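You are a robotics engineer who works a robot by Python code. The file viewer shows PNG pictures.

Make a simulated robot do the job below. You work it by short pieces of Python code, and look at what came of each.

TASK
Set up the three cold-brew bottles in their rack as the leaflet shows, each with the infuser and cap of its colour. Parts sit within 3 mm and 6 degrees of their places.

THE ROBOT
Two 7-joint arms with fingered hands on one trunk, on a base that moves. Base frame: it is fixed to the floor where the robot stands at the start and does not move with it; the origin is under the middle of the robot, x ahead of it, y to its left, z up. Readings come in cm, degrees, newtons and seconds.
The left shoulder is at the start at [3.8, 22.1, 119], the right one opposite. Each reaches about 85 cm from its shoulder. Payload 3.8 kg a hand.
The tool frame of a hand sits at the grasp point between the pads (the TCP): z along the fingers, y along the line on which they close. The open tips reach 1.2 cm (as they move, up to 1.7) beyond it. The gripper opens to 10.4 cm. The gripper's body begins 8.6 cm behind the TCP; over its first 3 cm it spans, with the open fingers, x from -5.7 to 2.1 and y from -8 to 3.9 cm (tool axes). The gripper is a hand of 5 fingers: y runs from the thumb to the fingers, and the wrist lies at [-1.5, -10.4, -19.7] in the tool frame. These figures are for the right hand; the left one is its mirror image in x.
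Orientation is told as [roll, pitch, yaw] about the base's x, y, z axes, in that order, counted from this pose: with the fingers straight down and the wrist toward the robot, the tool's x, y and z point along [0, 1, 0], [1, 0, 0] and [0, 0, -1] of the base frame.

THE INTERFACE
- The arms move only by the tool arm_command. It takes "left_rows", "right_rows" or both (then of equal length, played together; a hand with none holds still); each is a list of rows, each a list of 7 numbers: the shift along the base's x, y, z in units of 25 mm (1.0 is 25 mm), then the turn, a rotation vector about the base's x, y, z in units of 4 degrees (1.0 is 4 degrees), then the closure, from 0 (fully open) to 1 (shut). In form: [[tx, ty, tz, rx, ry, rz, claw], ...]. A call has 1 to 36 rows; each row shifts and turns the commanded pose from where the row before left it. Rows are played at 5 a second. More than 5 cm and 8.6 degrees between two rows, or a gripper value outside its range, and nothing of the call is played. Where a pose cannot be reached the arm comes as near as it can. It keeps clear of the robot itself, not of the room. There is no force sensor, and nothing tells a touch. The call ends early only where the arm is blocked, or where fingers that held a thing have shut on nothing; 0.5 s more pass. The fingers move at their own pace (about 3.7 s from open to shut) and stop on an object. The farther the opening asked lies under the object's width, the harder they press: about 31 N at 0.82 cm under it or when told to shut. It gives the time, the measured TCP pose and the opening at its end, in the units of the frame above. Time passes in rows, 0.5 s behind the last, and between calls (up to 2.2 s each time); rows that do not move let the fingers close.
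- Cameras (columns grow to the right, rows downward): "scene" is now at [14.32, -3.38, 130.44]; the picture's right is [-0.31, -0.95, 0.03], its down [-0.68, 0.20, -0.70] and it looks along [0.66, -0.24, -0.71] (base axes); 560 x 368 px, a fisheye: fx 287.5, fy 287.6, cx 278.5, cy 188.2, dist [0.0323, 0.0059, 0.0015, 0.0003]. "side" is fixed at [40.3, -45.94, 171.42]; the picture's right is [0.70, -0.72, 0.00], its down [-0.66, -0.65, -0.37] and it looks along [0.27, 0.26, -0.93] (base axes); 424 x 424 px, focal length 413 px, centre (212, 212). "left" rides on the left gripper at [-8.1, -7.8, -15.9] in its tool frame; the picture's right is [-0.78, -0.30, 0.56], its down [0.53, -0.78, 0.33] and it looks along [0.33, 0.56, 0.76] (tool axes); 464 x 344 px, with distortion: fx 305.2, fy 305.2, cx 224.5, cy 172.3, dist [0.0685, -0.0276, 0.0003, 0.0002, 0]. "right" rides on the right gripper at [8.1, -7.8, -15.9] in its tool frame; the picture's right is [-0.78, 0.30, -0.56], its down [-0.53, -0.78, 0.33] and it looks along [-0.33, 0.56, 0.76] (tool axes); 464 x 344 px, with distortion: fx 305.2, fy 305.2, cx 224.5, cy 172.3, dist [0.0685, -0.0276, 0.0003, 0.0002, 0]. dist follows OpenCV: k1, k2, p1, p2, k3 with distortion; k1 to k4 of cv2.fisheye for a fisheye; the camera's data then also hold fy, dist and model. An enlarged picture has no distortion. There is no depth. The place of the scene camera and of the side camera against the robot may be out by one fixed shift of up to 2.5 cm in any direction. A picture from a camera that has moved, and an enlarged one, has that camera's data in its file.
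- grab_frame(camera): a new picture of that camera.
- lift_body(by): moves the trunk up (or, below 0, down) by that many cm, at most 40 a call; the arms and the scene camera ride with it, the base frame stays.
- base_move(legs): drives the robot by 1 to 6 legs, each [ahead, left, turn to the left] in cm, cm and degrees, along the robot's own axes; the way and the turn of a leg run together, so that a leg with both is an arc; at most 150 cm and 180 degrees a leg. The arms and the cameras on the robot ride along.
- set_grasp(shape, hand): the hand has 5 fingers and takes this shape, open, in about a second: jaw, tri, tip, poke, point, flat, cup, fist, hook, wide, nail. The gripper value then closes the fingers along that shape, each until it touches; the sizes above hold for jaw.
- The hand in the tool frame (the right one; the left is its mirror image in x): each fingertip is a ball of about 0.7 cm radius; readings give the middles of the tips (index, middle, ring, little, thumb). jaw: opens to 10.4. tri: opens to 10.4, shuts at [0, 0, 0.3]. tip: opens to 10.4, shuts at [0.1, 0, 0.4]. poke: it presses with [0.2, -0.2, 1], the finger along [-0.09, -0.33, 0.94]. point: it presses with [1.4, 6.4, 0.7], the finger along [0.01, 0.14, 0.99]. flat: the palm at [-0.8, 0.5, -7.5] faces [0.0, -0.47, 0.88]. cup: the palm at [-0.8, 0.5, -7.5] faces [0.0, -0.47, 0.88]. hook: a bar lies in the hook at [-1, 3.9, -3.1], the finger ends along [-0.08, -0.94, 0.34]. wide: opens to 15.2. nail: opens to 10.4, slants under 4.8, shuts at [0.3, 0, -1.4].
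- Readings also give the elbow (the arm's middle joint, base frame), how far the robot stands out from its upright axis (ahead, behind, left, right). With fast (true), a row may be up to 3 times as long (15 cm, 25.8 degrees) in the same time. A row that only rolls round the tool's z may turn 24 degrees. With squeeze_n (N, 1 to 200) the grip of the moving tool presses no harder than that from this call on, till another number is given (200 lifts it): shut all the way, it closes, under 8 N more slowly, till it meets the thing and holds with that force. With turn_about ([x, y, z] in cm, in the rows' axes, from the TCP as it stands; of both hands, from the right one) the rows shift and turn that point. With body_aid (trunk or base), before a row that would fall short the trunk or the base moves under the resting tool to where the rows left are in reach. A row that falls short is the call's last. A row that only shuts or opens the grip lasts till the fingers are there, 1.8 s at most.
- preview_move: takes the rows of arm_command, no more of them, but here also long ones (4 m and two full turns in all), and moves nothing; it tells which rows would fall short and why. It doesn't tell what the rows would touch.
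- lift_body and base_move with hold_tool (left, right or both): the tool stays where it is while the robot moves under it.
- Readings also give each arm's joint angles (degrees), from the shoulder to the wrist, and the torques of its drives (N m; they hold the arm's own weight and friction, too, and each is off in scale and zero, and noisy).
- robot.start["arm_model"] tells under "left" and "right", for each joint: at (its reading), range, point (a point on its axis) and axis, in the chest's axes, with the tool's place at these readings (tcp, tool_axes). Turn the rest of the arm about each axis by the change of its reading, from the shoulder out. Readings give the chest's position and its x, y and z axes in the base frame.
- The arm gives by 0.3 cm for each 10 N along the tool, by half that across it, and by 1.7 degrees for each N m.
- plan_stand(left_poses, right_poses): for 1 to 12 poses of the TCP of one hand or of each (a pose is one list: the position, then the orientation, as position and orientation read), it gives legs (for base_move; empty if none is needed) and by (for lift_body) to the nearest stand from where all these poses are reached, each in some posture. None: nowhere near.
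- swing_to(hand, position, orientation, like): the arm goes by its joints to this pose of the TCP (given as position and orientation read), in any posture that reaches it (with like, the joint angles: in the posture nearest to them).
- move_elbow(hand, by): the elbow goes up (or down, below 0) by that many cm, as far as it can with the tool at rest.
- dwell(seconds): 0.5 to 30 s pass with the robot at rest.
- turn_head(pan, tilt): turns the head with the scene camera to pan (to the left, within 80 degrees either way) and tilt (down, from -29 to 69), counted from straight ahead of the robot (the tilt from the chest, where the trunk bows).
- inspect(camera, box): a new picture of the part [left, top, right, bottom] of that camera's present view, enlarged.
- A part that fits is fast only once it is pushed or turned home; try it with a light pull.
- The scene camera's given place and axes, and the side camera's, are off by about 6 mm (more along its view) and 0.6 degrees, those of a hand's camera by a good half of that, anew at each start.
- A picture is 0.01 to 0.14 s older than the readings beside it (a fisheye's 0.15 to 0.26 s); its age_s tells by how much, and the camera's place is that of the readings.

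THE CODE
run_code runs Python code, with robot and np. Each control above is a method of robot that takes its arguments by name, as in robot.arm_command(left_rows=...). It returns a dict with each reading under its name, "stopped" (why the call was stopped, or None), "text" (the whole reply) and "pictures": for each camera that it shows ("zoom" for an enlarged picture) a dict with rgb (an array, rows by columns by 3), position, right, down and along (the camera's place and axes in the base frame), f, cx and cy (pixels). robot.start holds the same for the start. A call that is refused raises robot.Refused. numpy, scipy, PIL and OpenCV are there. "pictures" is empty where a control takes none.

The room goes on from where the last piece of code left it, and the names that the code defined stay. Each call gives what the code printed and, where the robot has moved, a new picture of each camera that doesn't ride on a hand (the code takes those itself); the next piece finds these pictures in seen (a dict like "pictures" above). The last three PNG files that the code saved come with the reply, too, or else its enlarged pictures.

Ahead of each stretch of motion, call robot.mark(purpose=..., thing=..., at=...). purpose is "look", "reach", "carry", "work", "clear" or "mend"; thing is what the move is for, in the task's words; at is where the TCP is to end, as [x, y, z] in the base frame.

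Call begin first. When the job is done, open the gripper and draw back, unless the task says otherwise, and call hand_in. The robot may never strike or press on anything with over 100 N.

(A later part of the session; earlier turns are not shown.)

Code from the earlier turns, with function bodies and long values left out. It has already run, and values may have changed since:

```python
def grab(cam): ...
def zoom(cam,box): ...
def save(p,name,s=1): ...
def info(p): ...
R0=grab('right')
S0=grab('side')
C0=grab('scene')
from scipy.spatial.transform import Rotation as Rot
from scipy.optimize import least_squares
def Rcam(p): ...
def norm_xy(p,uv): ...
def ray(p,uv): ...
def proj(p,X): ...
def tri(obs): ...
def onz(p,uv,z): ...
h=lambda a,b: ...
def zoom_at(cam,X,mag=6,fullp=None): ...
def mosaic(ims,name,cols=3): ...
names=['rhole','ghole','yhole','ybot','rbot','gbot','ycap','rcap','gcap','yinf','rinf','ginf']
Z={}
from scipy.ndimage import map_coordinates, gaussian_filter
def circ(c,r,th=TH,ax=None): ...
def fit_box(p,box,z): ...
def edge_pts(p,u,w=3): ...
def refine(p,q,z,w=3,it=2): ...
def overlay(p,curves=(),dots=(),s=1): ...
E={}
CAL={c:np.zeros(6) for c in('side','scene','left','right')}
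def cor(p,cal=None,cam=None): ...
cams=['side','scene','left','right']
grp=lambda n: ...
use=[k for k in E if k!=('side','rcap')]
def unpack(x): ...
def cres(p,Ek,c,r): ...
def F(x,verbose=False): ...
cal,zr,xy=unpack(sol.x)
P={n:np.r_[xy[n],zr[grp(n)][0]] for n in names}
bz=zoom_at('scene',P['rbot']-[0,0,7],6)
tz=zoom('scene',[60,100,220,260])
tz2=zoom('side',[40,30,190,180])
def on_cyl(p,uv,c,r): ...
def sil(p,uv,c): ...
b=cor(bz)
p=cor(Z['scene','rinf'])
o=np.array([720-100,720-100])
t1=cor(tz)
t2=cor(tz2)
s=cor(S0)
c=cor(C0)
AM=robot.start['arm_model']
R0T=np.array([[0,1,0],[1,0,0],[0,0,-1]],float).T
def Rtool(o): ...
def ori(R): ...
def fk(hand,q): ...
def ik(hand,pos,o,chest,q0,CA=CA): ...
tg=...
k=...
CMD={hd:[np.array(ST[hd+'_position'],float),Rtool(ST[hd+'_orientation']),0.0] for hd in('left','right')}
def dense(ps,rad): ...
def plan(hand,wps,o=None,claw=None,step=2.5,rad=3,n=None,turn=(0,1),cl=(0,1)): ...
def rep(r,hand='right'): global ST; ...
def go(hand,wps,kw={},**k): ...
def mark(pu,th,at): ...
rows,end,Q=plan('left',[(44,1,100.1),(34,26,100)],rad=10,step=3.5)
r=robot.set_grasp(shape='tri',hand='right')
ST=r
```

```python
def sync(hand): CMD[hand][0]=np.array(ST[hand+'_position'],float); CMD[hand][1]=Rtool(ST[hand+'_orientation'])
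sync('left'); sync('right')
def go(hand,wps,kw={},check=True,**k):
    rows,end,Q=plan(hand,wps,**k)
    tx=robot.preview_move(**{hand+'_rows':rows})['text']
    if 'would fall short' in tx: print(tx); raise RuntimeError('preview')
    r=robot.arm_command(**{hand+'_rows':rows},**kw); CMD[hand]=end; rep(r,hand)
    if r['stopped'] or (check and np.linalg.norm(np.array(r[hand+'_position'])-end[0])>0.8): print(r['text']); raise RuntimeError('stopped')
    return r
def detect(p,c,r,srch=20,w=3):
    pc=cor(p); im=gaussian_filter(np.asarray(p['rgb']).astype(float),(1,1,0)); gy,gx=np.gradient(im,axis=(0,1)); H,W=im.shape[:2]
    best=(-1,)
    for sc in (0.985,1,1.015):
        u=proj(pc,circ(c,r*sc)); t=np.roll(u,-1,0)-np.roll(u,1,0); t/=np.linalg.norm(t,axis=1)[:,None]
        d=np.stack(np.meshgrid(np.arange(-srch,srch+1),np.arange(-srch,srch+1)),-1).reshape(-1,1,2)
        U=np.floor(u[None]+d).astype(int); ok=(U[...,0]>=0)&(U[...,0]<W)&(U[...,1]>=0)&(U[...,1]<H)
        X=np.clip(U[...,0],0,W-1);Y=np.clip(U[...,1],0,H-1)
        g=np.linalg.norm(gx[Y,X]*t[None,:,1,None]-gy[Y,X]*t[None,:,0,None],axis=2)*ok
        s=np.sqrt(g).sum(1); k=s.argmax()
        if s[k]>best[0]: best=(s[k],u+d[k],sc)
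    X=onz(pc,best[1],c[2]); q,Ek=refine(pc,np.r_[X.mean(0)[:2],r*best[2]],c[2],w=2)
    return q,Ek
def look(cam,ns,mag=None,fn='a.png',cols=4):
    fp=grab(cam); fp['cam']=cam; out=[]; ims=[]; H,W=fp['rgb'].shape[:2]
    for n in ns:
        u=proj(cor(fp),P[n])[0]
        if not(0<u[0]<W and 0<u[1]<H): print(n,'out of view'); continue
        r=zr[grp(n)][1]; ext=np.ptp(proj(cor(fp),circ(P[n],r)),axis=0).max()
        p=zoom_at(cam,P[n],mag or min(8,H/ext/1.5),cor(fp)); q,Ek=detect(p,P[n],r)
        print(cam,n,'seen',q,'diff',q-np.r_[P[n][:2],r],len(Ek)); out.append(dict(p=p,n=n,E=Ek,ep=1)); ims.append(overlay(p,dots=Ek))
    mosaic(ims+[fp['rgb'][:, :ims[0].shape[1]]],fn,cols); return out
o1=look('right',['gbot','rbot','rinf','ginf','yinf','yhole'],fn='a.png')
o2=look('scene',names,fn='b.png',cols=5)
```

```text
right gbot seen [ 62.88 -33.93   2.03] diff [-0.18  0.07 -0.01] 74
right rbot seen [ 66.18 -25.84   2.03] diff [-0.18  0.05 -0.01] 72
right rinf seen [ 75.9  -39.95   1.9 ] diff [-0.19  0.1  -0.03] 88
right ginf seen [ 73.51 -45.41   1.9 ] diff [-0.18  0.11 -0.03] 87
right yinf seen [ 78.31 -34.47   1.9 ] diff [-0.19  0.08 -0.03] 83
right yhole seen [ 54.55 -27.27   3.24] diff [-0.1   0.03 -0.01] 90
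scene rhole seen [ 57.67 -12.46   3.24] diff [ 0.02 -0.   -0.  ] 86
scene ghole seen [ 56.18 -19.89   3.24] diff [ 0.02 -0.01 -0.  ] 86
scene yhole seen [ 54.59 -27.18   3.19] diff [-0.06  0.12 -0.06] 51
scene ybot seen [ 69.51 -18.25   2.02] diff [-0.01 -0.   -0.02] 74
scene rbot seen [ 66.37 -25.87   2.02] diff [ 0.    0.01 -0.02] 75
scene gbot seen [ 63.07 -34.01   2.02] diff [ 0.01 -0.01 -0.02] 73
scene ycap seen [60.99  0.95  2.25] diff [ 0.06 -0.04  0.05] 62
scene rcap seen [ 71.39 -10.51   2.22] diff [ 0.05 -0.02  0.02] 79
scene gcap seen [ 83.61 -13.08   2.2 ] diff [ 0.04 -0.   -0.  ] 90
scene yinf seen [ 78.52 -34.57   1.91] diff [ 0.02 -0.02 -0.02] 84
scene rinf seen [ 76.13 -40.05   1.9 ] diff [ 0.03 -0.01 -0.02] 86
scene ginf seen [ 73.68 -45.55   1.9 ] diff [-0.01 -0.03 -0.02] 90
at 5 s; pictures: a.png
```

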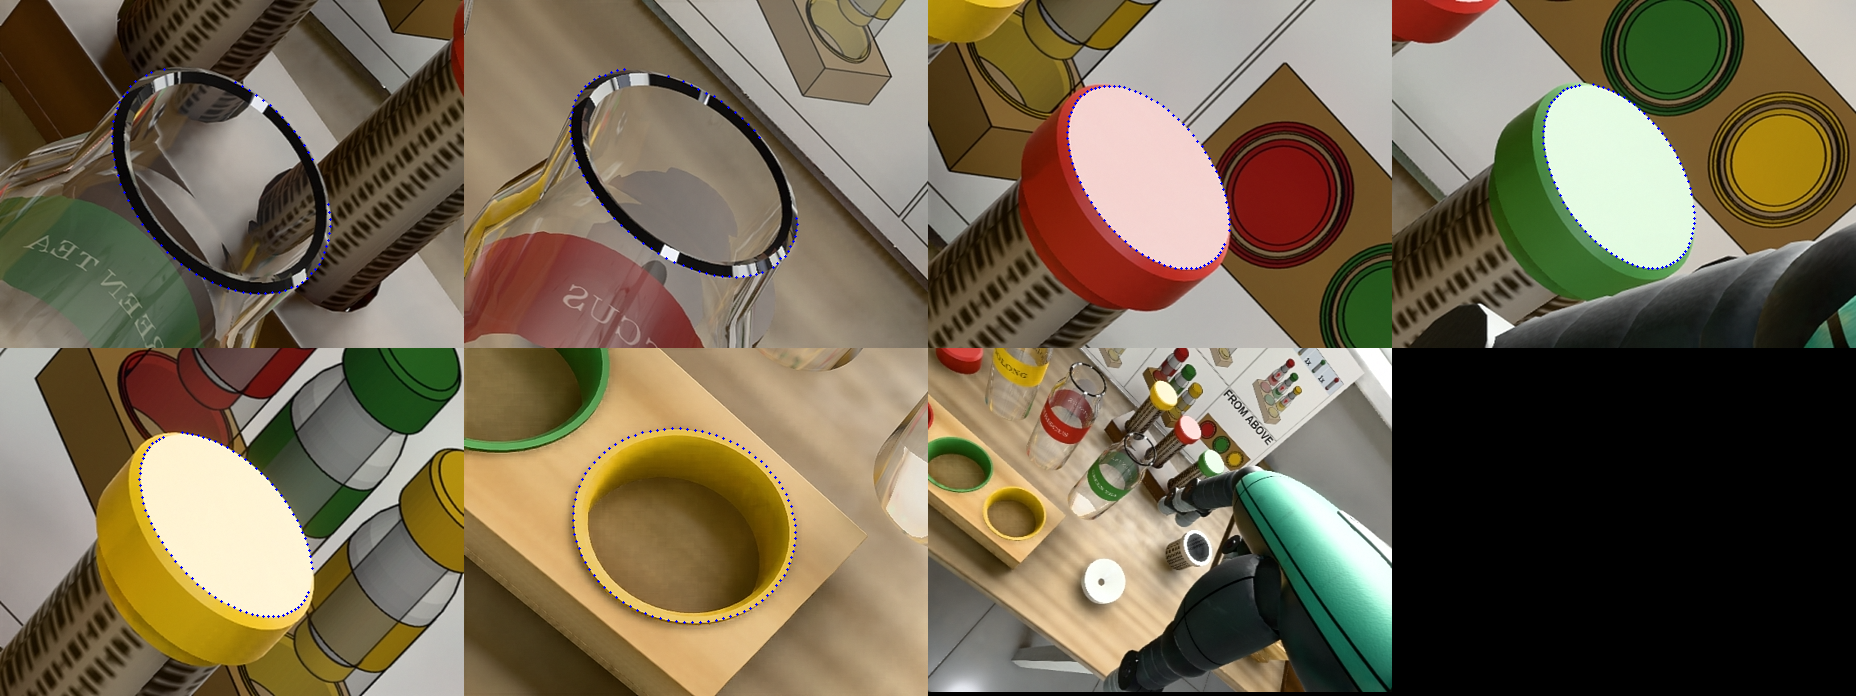

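```python
def tips(r=None,hand='right'):
    r=r or ST; return np.array(r[hand+'_position'])+np.array(r[hand+'_fingertips'])@Rtool(r[hand+'_orientation']).T
def ball(p,X,r=0.7): return proj(p,circ(X,r,ax=X-p['position']))
def tipviews(fn='a.png',idx=(0,1,4),mg={'right':6,'scene':14,'side':12}):
    T=tips(); ims=[]; ps={}
    for cam in mg:
        fp=grab(cam); fp['cam']=cam
        for i in idx:
            p=zoom_at(cam,T[i],mg[cam],cor(fp)); ps[cam,i]=p
            ims.append(overlay(p,[ball(cor(p),T[j]) for j in idx],dots=proj(cor(p),T[[i]])))
    mosaic(ims,fn,len(idx)); return ps
tv=tipviews('t1.png')
```

```text
at 5 s; pictures: t1.png
```

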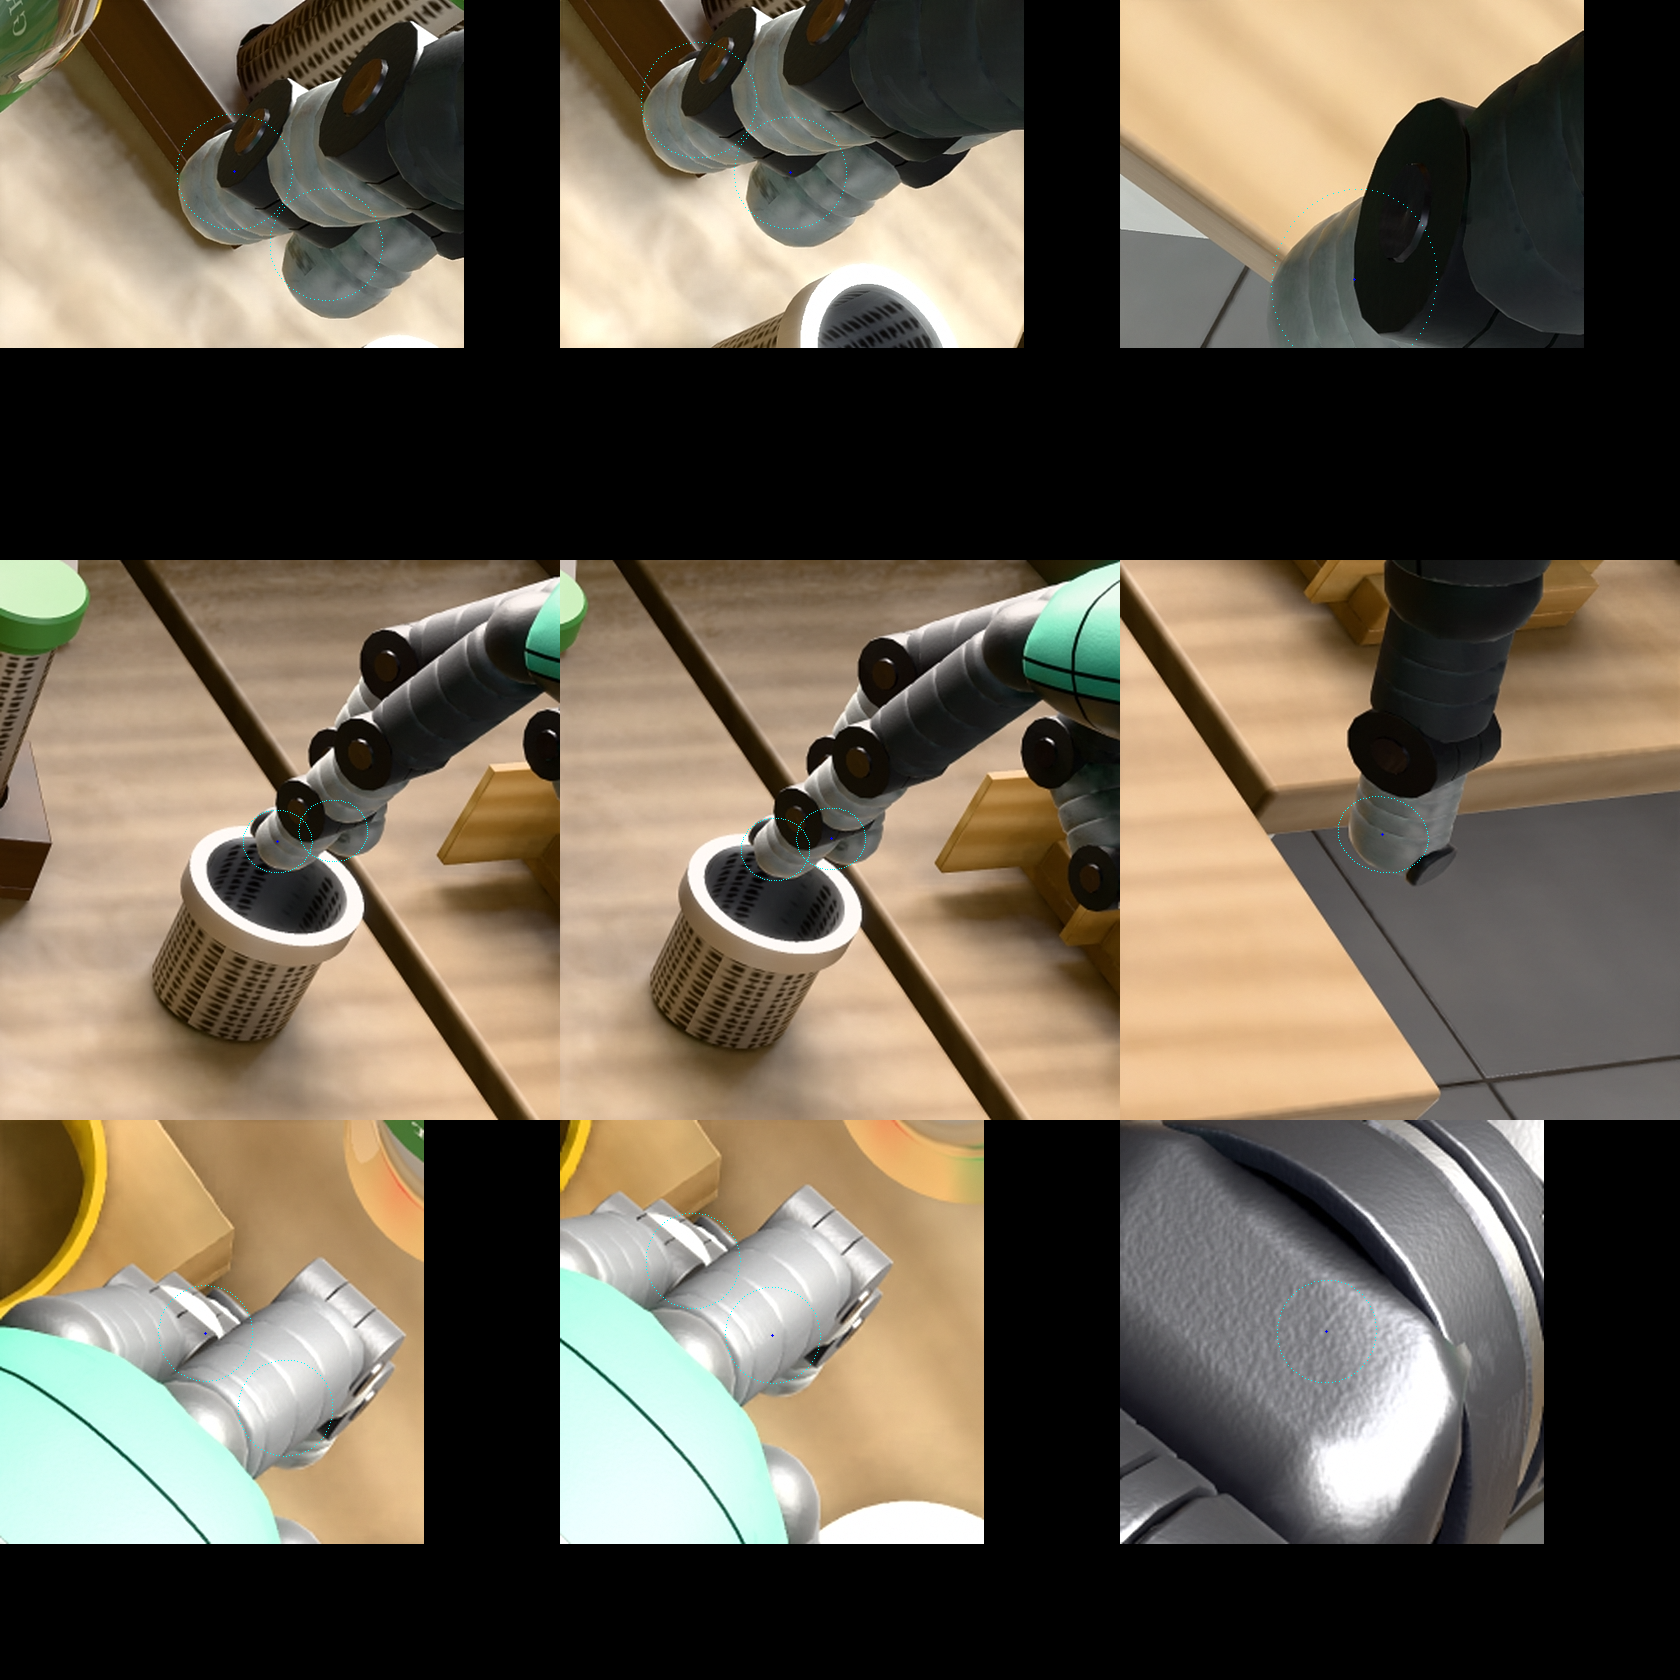

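```python
OBS=[dict(p=Z[k],n=k[1],E=E[k],ep=0) for k in use if not(k[0]=='side' and 'inf' in k[1])]+o1+[o for o in o2 if o['n'] not in('yhole','ycap')]
T=tips()
TOBS=[(tv['right',0],(235,187),T[0]),(tv['right',0],(338,262),T[1]),(tv['right',4],(230,297),T[4]),(tv['scene',0],(288,279),T[0]),(tv['scene',0],(345,265),T[1]),(tv['scene',4],(273,274),T[4])]
def vkey(p): return (p['cam'],)+tuple(np.round(p['position'],2))
def BA(apply=True):
    ns=sorted({o['n'] for o in OBS}); gs=sorted({grp(n) for n in ns}); vs=sorted({vkey(o['p']) for o in OBS if o['p']['cam']!='side'})
    i1=24;i2=i1+2*len(gs);i3=i2+2*len(ns)
    def un(x): return ({c:x[6*i:6*i+6] for i,c in enumerate(cams)},{g:x[i1+2*i:i1+2+2*i] for i,g in enumerate(gs)},{n:x[i2+2*i:i2+2+2*i] for i,n in enumerate(ns)},{v:x[i3+6*i:i3+6+6*i] for i,v in enumerate(vs)})
    def F(x,vb=False):
        cal,z_,xy_,vn=un(x); out=[]
        for o in OBS:
            p=o['p']; z,r=z_[grp(o['n'])]; e=cres(cor(p,cal[p['cam']]+vn.get(vkey(p),0)),o['E'][::3],np.r_[xy_[o['n']],z],r)
            if vb and np.sqrt((e**2).mean())>0.9: print('  high',p['cam'],o['n'],np.sqrt((e**2).mean()))
            out.append(e/0.8*np.sqrt(4/len(e)))
        for p,uv,X in TOBS:
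            pc=cor(p,cal[p['cam']]); e=(proj(pc,X)[0]-uv)/p['f']*((X-pc['position'])@pc['along']); out.append(e/0.08)
            if vb: print('  tip',p['cam'],e)
        for c in cams: out.append(cal[c]/(np.r_[[1.2]*3,[0.5]*3] if c in('side','scene') else np.r_[.25,.25,.4,[0.3]*3]))
        for v in vs: out.append(vn[v]/np.r_[[.04]*3,[.08]*3])
        return np.concatenate(out)
    x0=np.r_[np.concatenate([CAL[c] for c in cams]),np.concatenate([zr[g] for g in gs]),np.concatenate([P[n][:2] for n in ns]),np.zeros(6*len(vs))]
    s=least_squares(F,x0,max_nfev=8); F(s.x,True); cal,z_,xy_,vn=un(s.x)
    sd=np.sqrt(np.diag(np.linalg.inv(s.jac.T@s.jac)))
    print(cal);print(z_);print(xy_);print('sd',sd[18:i3]);print(np.array(list(vn.values())))
    if apply:
        CAL.update({c:v.copy() for c,v in cal.items()}); zr.update(z_); P.update({n:np.r_[xy_[n],z_[grp(n)][0]] for n in ns})
import time; t0=time.time(); BA(); print(time.time()-t0)
```

```text
tip right [ 0.06 -0.02]
  tip right [-0.08 -0.05]
  tip right [0.08 0.05]
  tip scene [-0.02 -0.01]
  tip scene [-0.04  0.07]
  tip scene [ 0.02 -0.01]
{'side': array([-0.19, -0.89, -0.97, -0.05, -0.11, -0.07]), 'scene': array([ 0.18, -0.99, -0.13,  0.12, -0.24, -0.09]), 'left': array([ 0.17,  0.06,  0.05,  0.17, -0.11, -0.12]), 'right': array([-0.15, -0.24,  0.09,  0.14, -0.16, -0.03])}
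{'bot': array([91.62,  2.04]), 'cap': array([78.75,  2.2 ]), 'hole': array([80.04,  3.24]), 'inf': array([88.4,  1.9])}
{'gbot': array([ 63.1 , -33.83]), 'gcap': array([ 83.63, -12.87]), 'ghole': array([ 56.21, -19.74]), 'ginf': array([ 73.8 , -45.36]), 'rbot': array([ 66.39, -25.72]), 'rcap': array([ 71.4 , -10.33]), 'rhole': array([ 57.69, -12.32]), 'rinf': array([ 76.19, -39.87]), 'ybot': array([ 69.54, -18.08]), 'ycap': array([60.96,  1.13]), 'yhole': array([ 54.72, -27.17]), 'yinf': array([ 78.6 , -34.38])}
sd [0.05 0.07 0.12 0.13 0.11 0.12 0.14 0.01 0.18 0.01 0.17 0.01 0.17 0.01 0.13 0.09 0.22 0.13 0.12 0.09 0.21 0.15 0.14 0.09 0.17 0.11 0.12 0.1  0.21 0.14 0.15
 0.1  0.15 0.13 0.11 0.09 0.22 0.13]
[[ 0.    0.    0.    0.01 -0.01 -0.01]
 [-0.02  0.01  0.01 -0.01 -0.04 -0.02]
 [ 0.01 -0.02 -0.    0.01  0.01  0.03]
 [ 0.01 -0.01  0.01  0.04  0.03 -0.01]
 [ 0.   -0.01 -0.01  0.02  0.01 -0.01]]
2.561880350112915
at 5 s; pictures: none, as the robot has not moved
```

```python
OY=[0,0,5]
b=P['rbot']
mark('reach','red bottle',(b[0],b[1],91.3))
r=go('right',[(b[0],b[1],99),(b[0],b[1],94.5)],o=OY,claw=0.38,rad=4,step=3)
print(r['right_fingertips'])
o3=look('right',['rbot','gbot','yinf','rinf'],fn='a2.png',cols=3)
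tv2=tipviews('t2.png',mg={'right':6,'scene':14})
```

```text
t 8.0 stopped None pos [66.48, -25.79, 94.45] ori [0.0, 0.2, 4.9] gap 6.34 cmd [ 66.39 -25.72  94.5 ] [0. 0. 5.]
  q [30.6, 41.0, -15.0, 111.8, 37.3, -85.1, 21.1] tq [11.76, 4.64, 4.59, 4.56, -0.31, 0.8, 0.04] elbow [29.31, -40.62, 99.86] chest [13.2, 0.02, 119.31]
[[0.87, 3.81, 0.33], [-0.92, 3.95, 0.39], [-2.54, -0.74, -5.53], [-3.6, -0.79, -6.18], [0.05, -3.99, 0.34]]
right rbot seen [ 66.59 -25.85   2.05] diff [ 0.19 -0.13  0.02] 83
gbot out of view
right yinf seen [ 78.81 -34.58   1.91] diff [ 0.21 -0.2   0.01] 56
right rinf seen [ 76.73 -40.16   1.95] diff [ 0.54 -0.29  0.05] 11
at 8 s; pictures: scene, side, a2.png, t2.png
```

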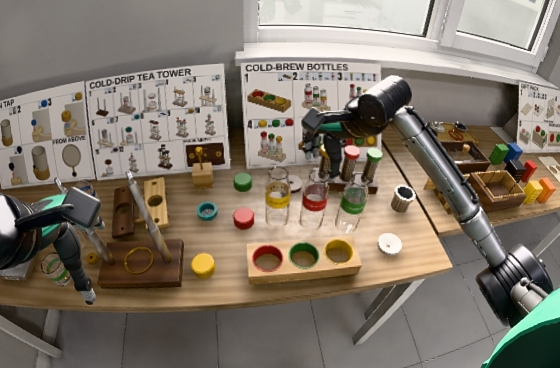

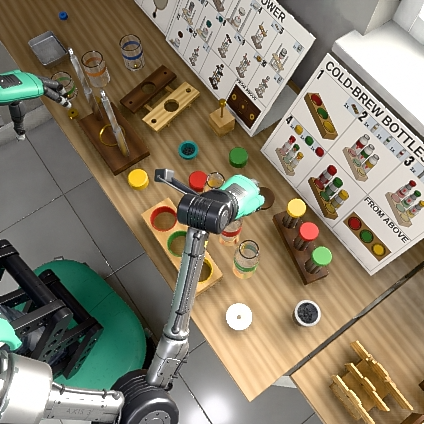

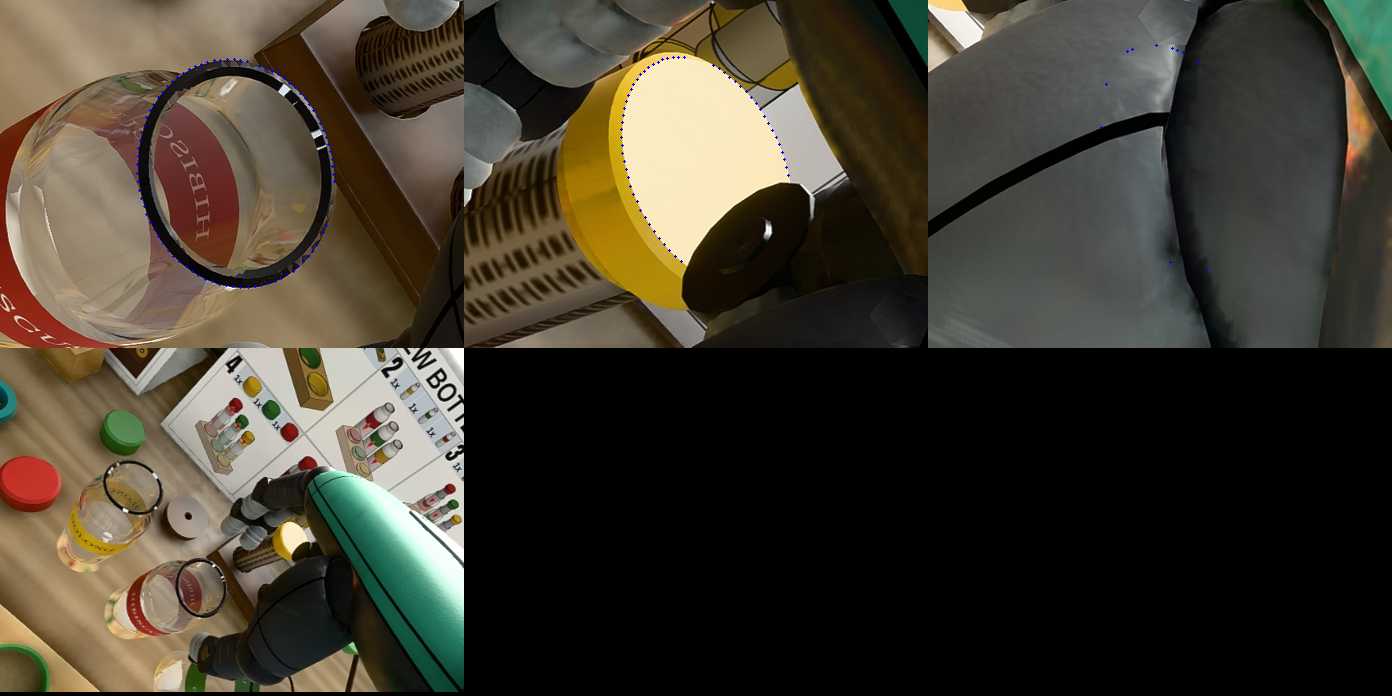

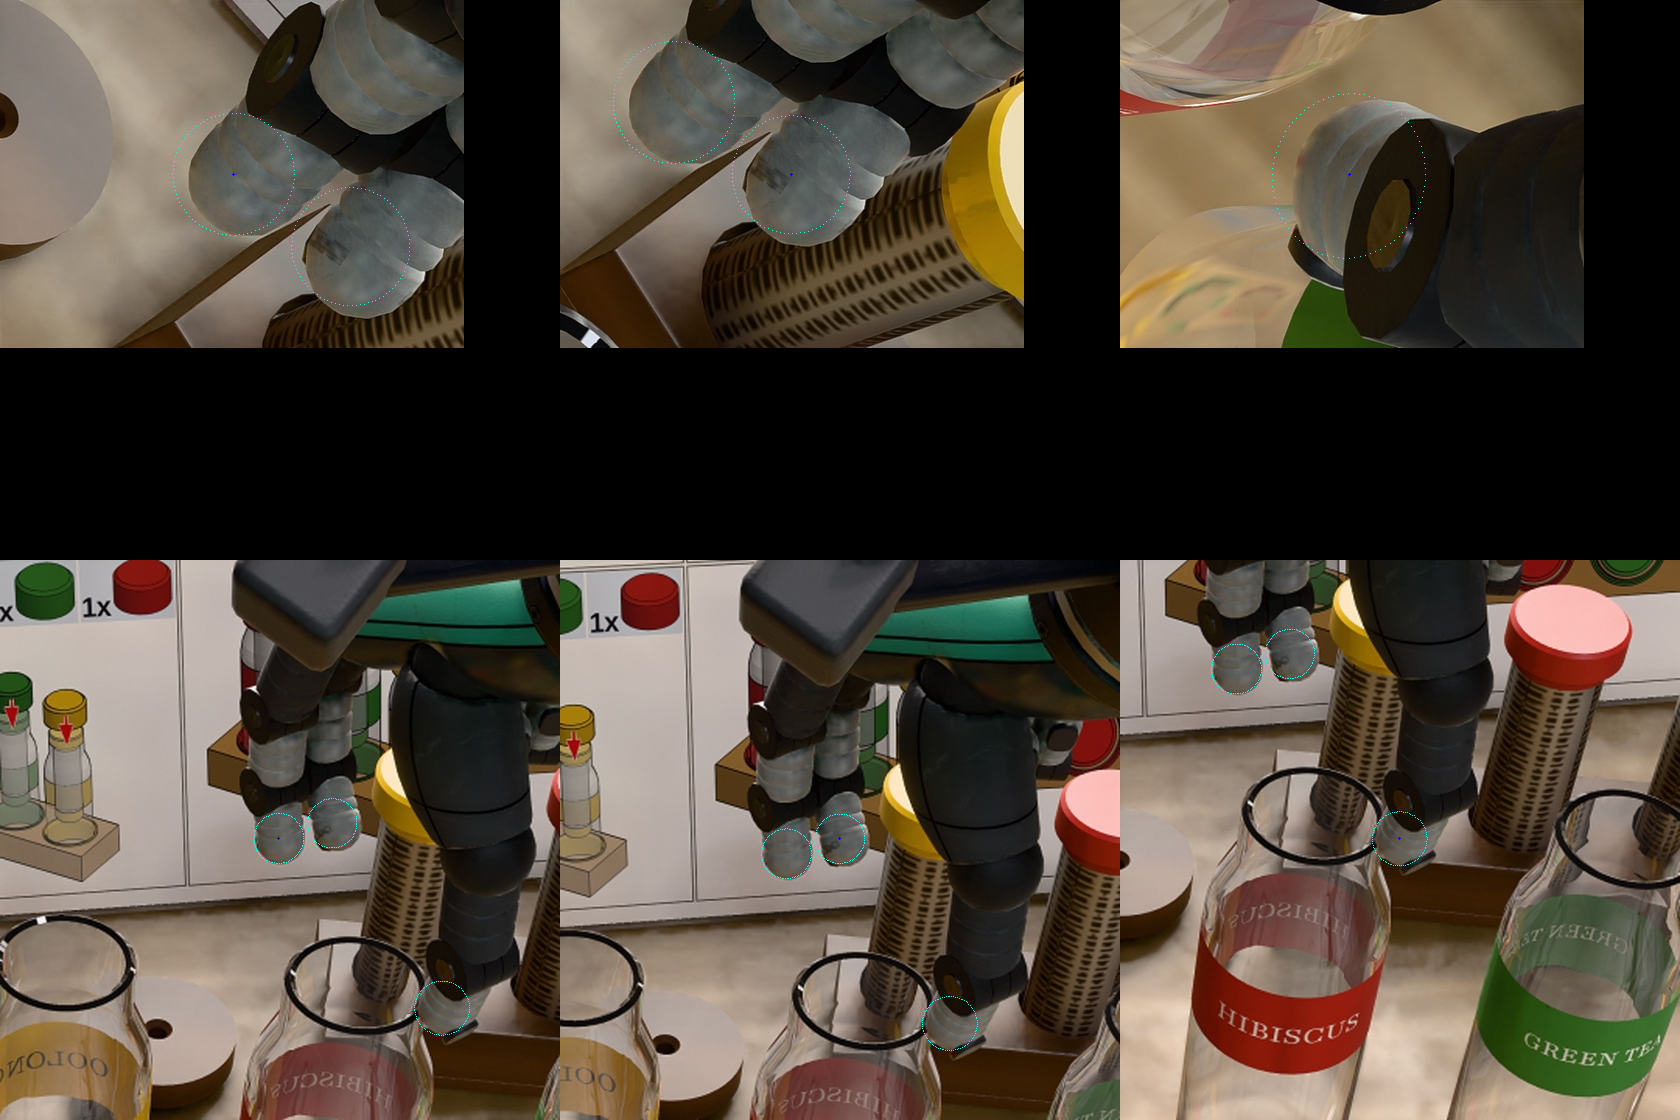

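```python
def handeye(p,r):
    Rt=Rtool(r['right_orientation']); return Rt.T@(p['position']-np.array(r['right_position'])),Rt.T@Rcam(p)
for p,rr in((R0,robot.start),(o3[0]['p'],r),(tv2['right',0],r)):
    t,Rr=handeye(p,rr); print(t,Rot.from_matrix(Rr).as_rotvec(degrees=True))
g=robot.grab_frame(camera='right'); print(g.keys(), g['text'])
o4=look('right',['ybot','gcap','rcap'],fn='a3.png',cols=4)
T=tips()
TOBS+=[(tv2['right',0],(248,176),T[0]),(tv2['right',0],(364,260),T[1]),(tv2['right',4],(252,180),T[4]),(tv2['scene',0],(279,278),T[0]),(tv2['scene',0],(335,267),T[1]),(tv2['scene',4],(282,279),T[4])]
OBS+=o3[:2]+o4
BA()
```

```text
[  8.07  -7.87 -15.79] [-38.64  38.4  143.64]
[  7.97  -7.95 -15.82] [-38.44  38.74 143.55]
[  7.97  -7.95 -15.82] [-38.44  38.74 143.55]
dict_keys(['stopped', 'text', 'taken', 'pictures']) taken
right ybot seen [ 69.76 -18.19   2.05] diff [ 0.22 -0.1   0.02] 76
right gcap seen [ 83.9  -12.98   2.2 ] diff [ 0.28 -0.1   0.  ] 84
right rcap seen [ 71.61 -10.41   2.2 ] diff [ 0.21 -0.09  0.  ] 81
  tip right [0.13 0.02]
  tip right [-0.01 -0.02]
  tip right [0.18 0.07]
  tip scene [ 0.   -0.01]
  tip scene [-0.03  0.07]
  tip scene [ 0.05 -0.05]
  tip right [-0.08  0.02]
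  tip right [-0.08 -0.13]
  tip right [-0.11 -0.02]
  tip scene [0.03 0.07]
  tip scene [-0.04 -0.05]
  tip scene [-0.01  0.03]
{'side': array([-0.29, -0.93, -1.11, -0.02, -0.01,  0.06]), 'scene': array([ 0.01, -1.02, -0.19,  0.13, -0.11,  0.02]), 'left': array([ 0.05,  0.03,  0.1 ,  0.27, -0.08, -0.04]), 'right': array([-0.25, -0.29,  0.05,  0.1 , -0.11,  0.07])}
{'bot': array([91.63,  2.04]), 'cap': array([78.74,  2.2 ]), 'hole': array([80.03,  3.25]), 'inf': array([88.44,  1.91])}
{'gbot': array([ 63.15, -33.82]), 'gcap': array([ 83.79, -12.88]), 'ghole': array([ 56.3 , -19.69]), 'ginf': array([ 73.79, -45.37]), 'rbot': array([ 66.48, -25.7 ]), 'rcap': array([ 71.53, -10.3 ]), 'rhole': array([ 57.8 , -12.26]), 'rinf': array([ 76.21, -39.88]), 'ybot': array([ 69.65, -18.07]), 'ycap': array([61.1,  1.2]), 'yhole': array([ 54.78, -27.12]), 'yinf': array([ 78.62, -34.39])}
sd [0.04 0.05 0.1  0.09 0.08 0.09 0.1  0.   0.12 0.01 0.12 0.01 0.11 0.01 0.08 0.06 0.12 0.07 0.07 0.06 0.12 0.09 0.08 0.06 0.1  0.06 0.08 0.06 0.12 0.08 0.08
 0.06 0.09 0.07 0.07 0.06 0.12 0.08]
[[ 0.    0.    0.    0.02 -0.01 -0.  ]
 [-0.02  0.02 -0.    0.   -0.   -0.  ]
 [ 0.05 -0.03  0.    0.01  0.04  0.06]
 [-0.05  0.02  0.   -0.03 -0.05 -0.04]
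 [-0.   -0.    0.    0.05  0.   -0.  ]
 [-0.   -0.02 -0.    0.03 -0.   -0.  ]]
at 8 s; pictures: a3.png
```

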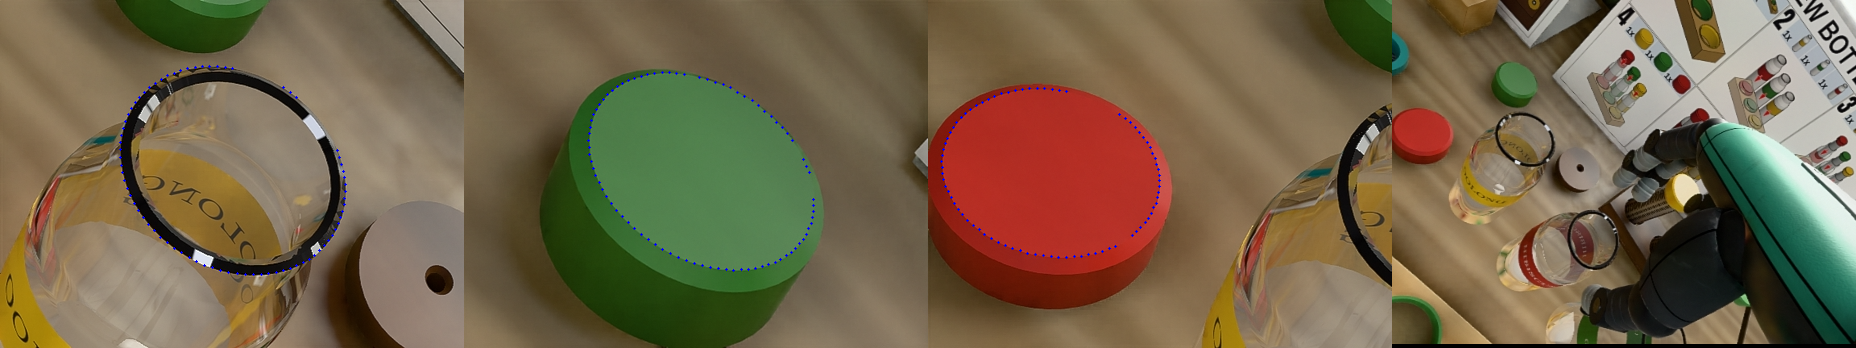

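```python
HE_t=np.array([8.1,-7.8,-15.9]); HE_R=Rot.from_rotvec([-38.55,38.5,143.6],degrees=True).as_matrix()
def tcp_from_cam(p):
    Rt=Rcam(p)@HE_R.T; return p['position']-Rt@HE_t,Rt
LOG=[]
def where():
    fp=grab('right'); fp['cam']='right'; t,Rt=tcp_from_cam(fp); c=CMD['right']
    LOG.append(np.r_[np.array(ST['right_position'])-c[0],np.array(ST['right_orientation'])-ori(c[1]),t-c[0],ori(Rt)-ori(c[1])]); print('read-cmd, cam-cmd',LOG[-1]); return fp
def run(hand,segs,kw={},check=True):
    keep=list(CMD[hand]); rows=[]
    for s in segs:
        if isinstance(s,dict): rw,end,Q=plan(hand,**s); rows+=rw; CMD[hand]=end
        else: rows+=[[0,0,0,0,0,0,float(s[0])]]*s[1]; CMD[hand]=[CMD[hand][0],CMD[hand][1],float(s[0])]
    end=CMD[hand]; CMD[hand]=keep
    tx=robot.preview_move(**{hand+'_rows':rows})['text']
    if 'would fall short' in tx: print(tx); raise RuntimeError('preview')
    r=robot.arm_command(**{hand+'_rows':rows},**kw); CMD[hand]=end; rep(r,hand); print('  tips',r[hand+'_fingertips'],len(rows),'rows')
    if r['stopped'] or (check and np.linalg.norm(np.array(r[hand+'_position'])-end[0])>0.8): print(r['text']); raise RuntimeError('stopped')
    return r
where()
b=P['rbot']
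mark('reach','red bottle',(b[0],b[1],91.05))
r=run('right',[dict(wps=[(b[0],b[1],91.05)],claw=0.48,step=1.2),(1,2)],kw=dict(squeeze_n=25))
fp=where()
o=look('right',['rbot'],fn='a4.png',cols=2)
def bottle_curves(p,top,ax=(0,0,1)):
    ax=np.array(ax,float); pc=cor(p)
    return [proj(pc,circ(top-ax*d,rr,ax=ax)) for d,rr in((0,2.04),(5.19,2.75),(8.02,2.75),(15.1,2.7))]
p=zoom_at('scene',b-[0,0,6],6,cor(grab('scene'),cam='scene')); save(overlay(p,bottle_curves(p,b),s=2),'b4.png')
```

```text
read-cmd, cam-cmd [ 0.09 -0.07 -0.05  0.    0.2  -0.1  -0.01 -0.17 -0.12  0.1   0.05 -0.02]
t 11.2 stopped None pos [66.58, -25.63, 90.92] ori [0.1, 0.2, 4.9] gap 3.07 cmd [ 66.48 -25.7   91.05] [0. 0. 5.]
  q [27.1, 40.4, -16.1, 110.2, 34.9, -80.3, 21.0] tq [11.8, 5.16, 5.23, 5.33, -0.26, 0.84, 0.06] elbow [28.06, -40.37, 98.82] chest [13.21, -0.0, 119.31]
  tips [[1.01, 2.17, 0.44], [-0.74, 2.27, 0.32], [-2.38, -0.91, -6.35], [-3.56, -0.81, -6.86], [0.04, -2.58, 0.24]] 7 rows
read-cmd, cam-cmd [ 0.1   0.07 -0.13  0.1   0.2  -0.1   0.04 -0.02 -0.22  0.01  0.21 -0.03]
right rbot seen [ 66.54 -25.65   2.01] diff [ 0.06  0.05 -0.03] 67
at 11 s; pictures: scene, side, a4.png, b4.png
```

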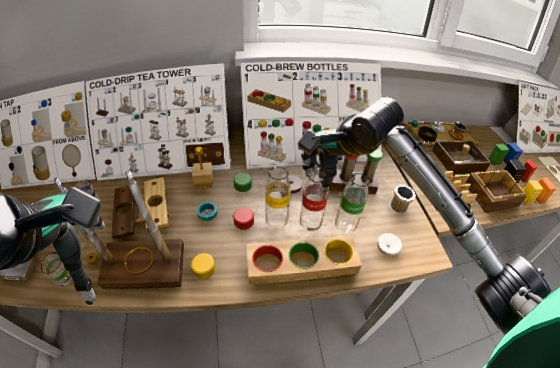

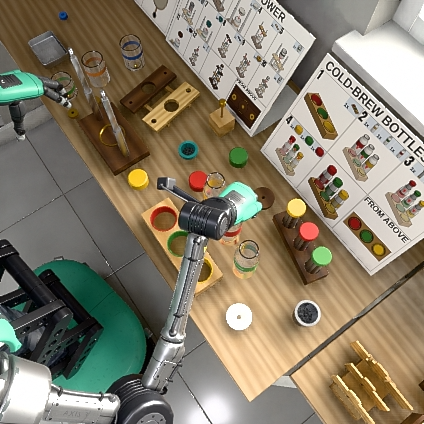

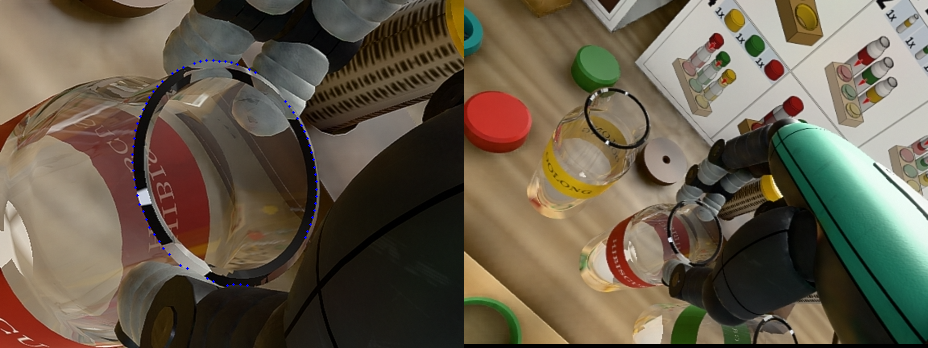

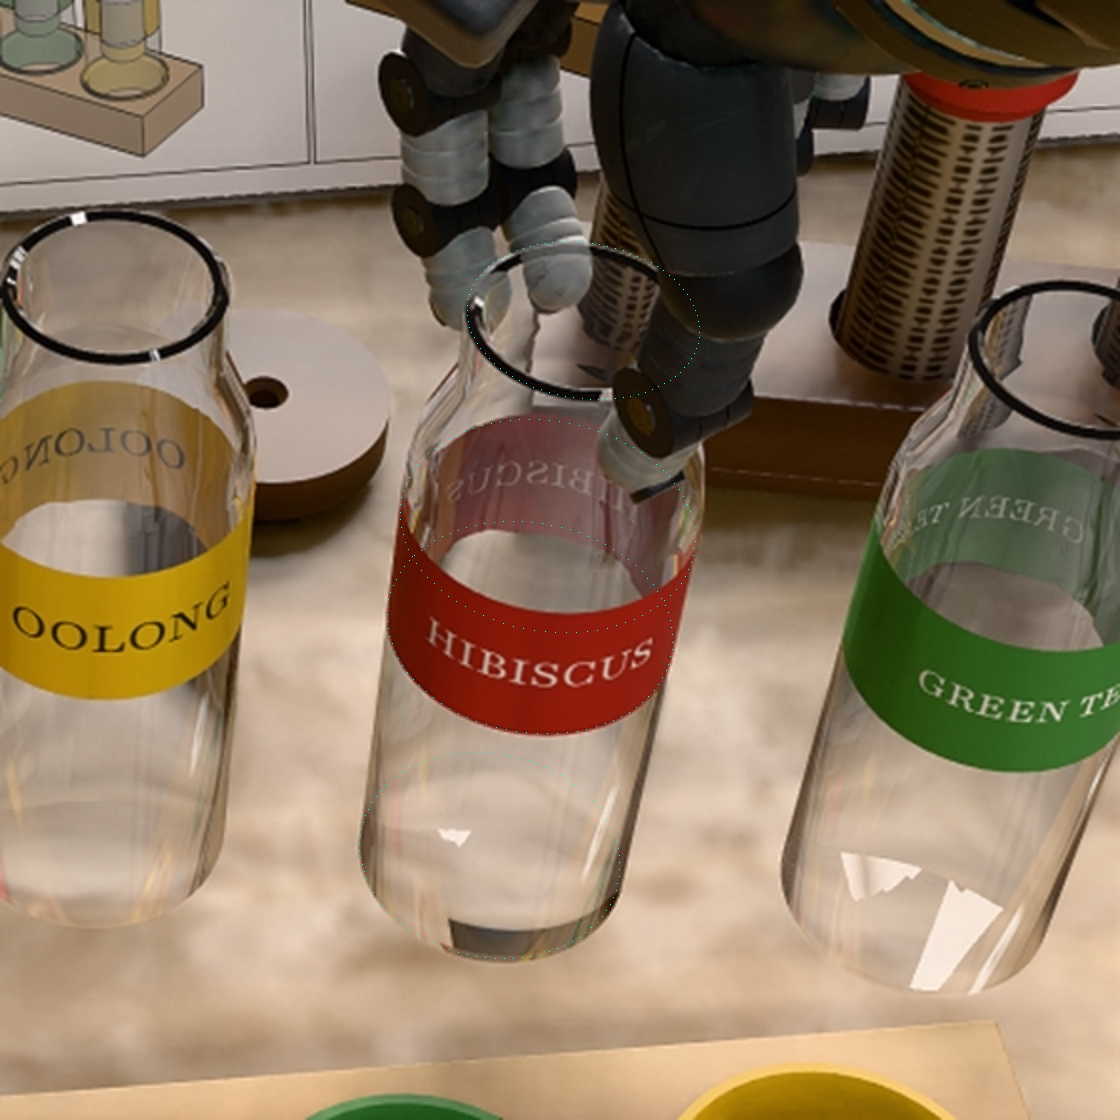

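```python
hq=P['rhole']
mark('carry','red bottle',(hq[0],hq[1],91.7))
r=run('right',[dict(wps=[(b[0],b[1],96.6)],step=1.4)])
fp=where()
def view_bottle(top,fn,ax=(0,0,1)):
    ps=[zoom_at(c,top-[0,0,7],m,cor(grab(c),cam=c)) for c,m in(('scene',5),('right',2.2),('side',6))]
    mosaic([overlay(p,bottle_curves(p,top,ax)) for p in ps],fn); return ps
ps=view_bottle(b+[0,0,5.55],'b5.png')
```

```text
t 12.9 stopped None pos [66.6, -25.63, 96.59] ori [0.1, 0.3, 4.9] gap 3.03 cmd [ 66.48 -25.7   96.6 ] [0. 0. 5.]
  q [33.7, 40.8, -14.9, 112.1, 38.5, -88.3, 21.3] tq [12.63, 4.56, 5.49, 4.59, -0.18, 0.79, 0.01] elbow [30.25, -40.68, 100.54] chest [13.2, 0.05, 119.25]
  tips [[1.01, 2.17, 0.44], [-0.74, 2.27, 0.32], [-2.48, -0.5, -6.5], [-3.71, -0.55, -7.06], [0.04, -2.58, 0.24]] 6 rows
read-cmd, cam-cmd [ 0.12  0.07 -0.01  0.1   0.3  -0.1  -0.01 -0.23 -0.03  0.04  0.17 -0.02]
at 13 s; pictures: scene, side, b5.png
```

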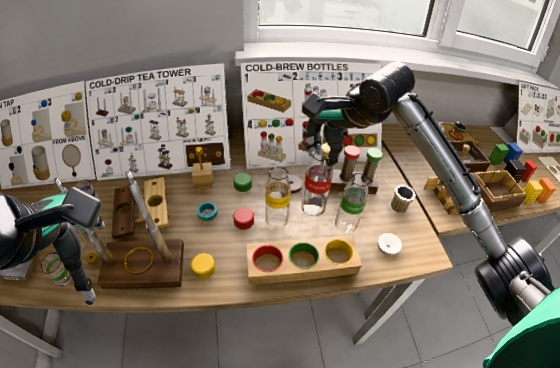

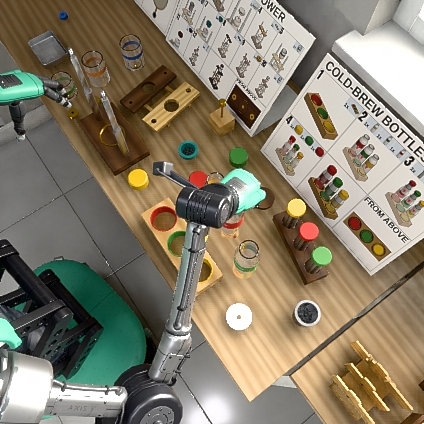

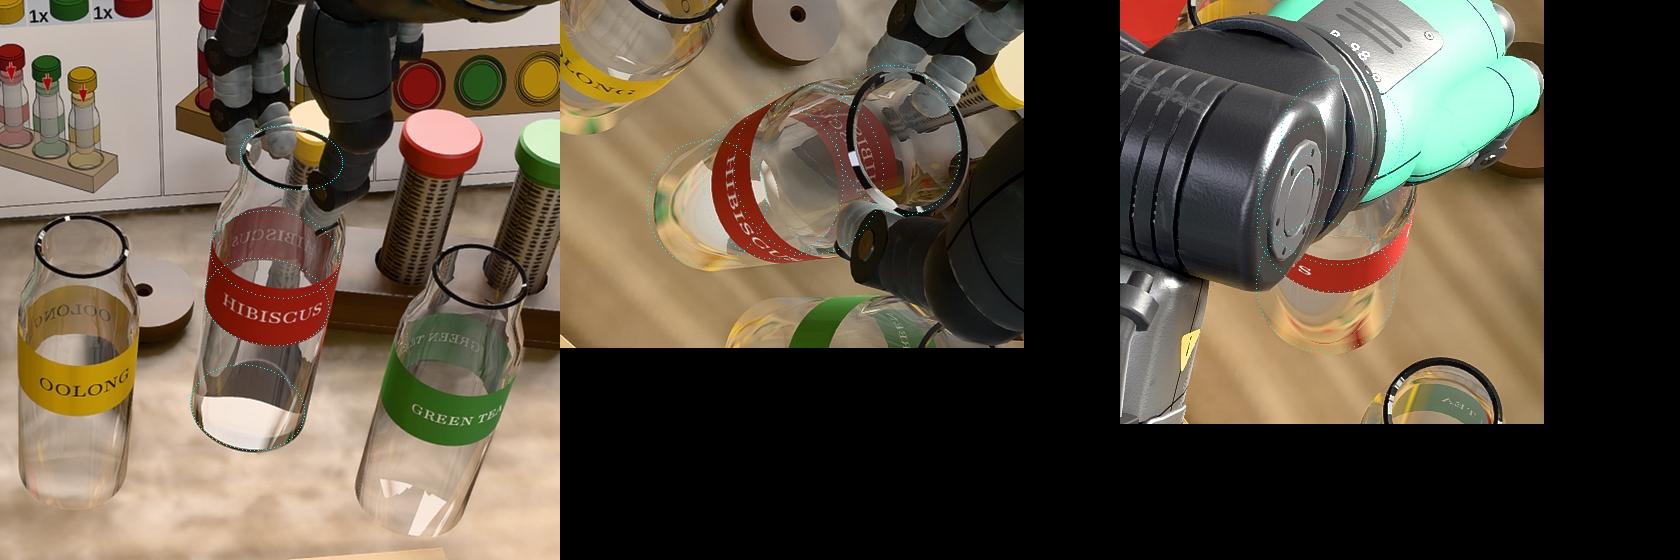

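```python
def bottle_curves(p,top,ax=(0,0,1)):
    ax=np.array(ax,float); pc=cor(p)
    return [proj(pc,circ(top-ax*d,rr,ax=ax)) for d,rr in((0,2.04),(4.7,2.75),(8.02,2.75),(15.15,2.7))]+[proj(pc,circ(P[n],3.25)) for n in('rhole','ghole','yhole')]
r=run('right',[dict(wps=[(60,-20.5,96.6),(hq[0],hq[1],95.8)],step=2,rad=7)])
fp=where()
ps=view_bottle(np.r_[hq[:2],b[2]+4.75],'b6.png')
def view_foot(hq,fn,top):
    ps=[zoom_at(c,hq,m,cor(grab(c),cam=c)) for c,m in(('scene',11),('right',5),('side',10))]
    mosaic([overlay(p,bottle_curves(p,top)) for p in ps],fn); return ps
ps=view_foot(hq,'c6.png',np.r_[hq[:2],b[2]+4.75])
```

```text
t 15.7 stopped None pos [57.73, -12.24, 95.71] ori [0.0, 0.2, 4.9] gap 3.03 cmd [ 57.8  -12.26  95.8 ] [0. 0. 5.]
  q [31.7, 31.8, -30.1, 130.7, 23.6, -101.1, 39.8] tq [10.57, 1.31, 4.57, 5.12, -0.52, 0.74, 0.07] elbow [30.99, -36.2, 96.98] chest [13.19, 0.06, 119.25]
  tips [[0.86, 2.34, 0.35], [-0.74, 2.27, 0.32], [-2.48, -0.5, -6.5], [-3.71, -0.55, -7.06], [0.04, -2.58, 0.24]] 12 rows
read-cmd, cam-cmd [-0.07  0.02 -0.09  0.    0.2  -0.1  -0.03 -0.07 -0.07 -0.02  0.13  0.04]
at 16 s; pictures: scene, side, b6.png, c6.png
```

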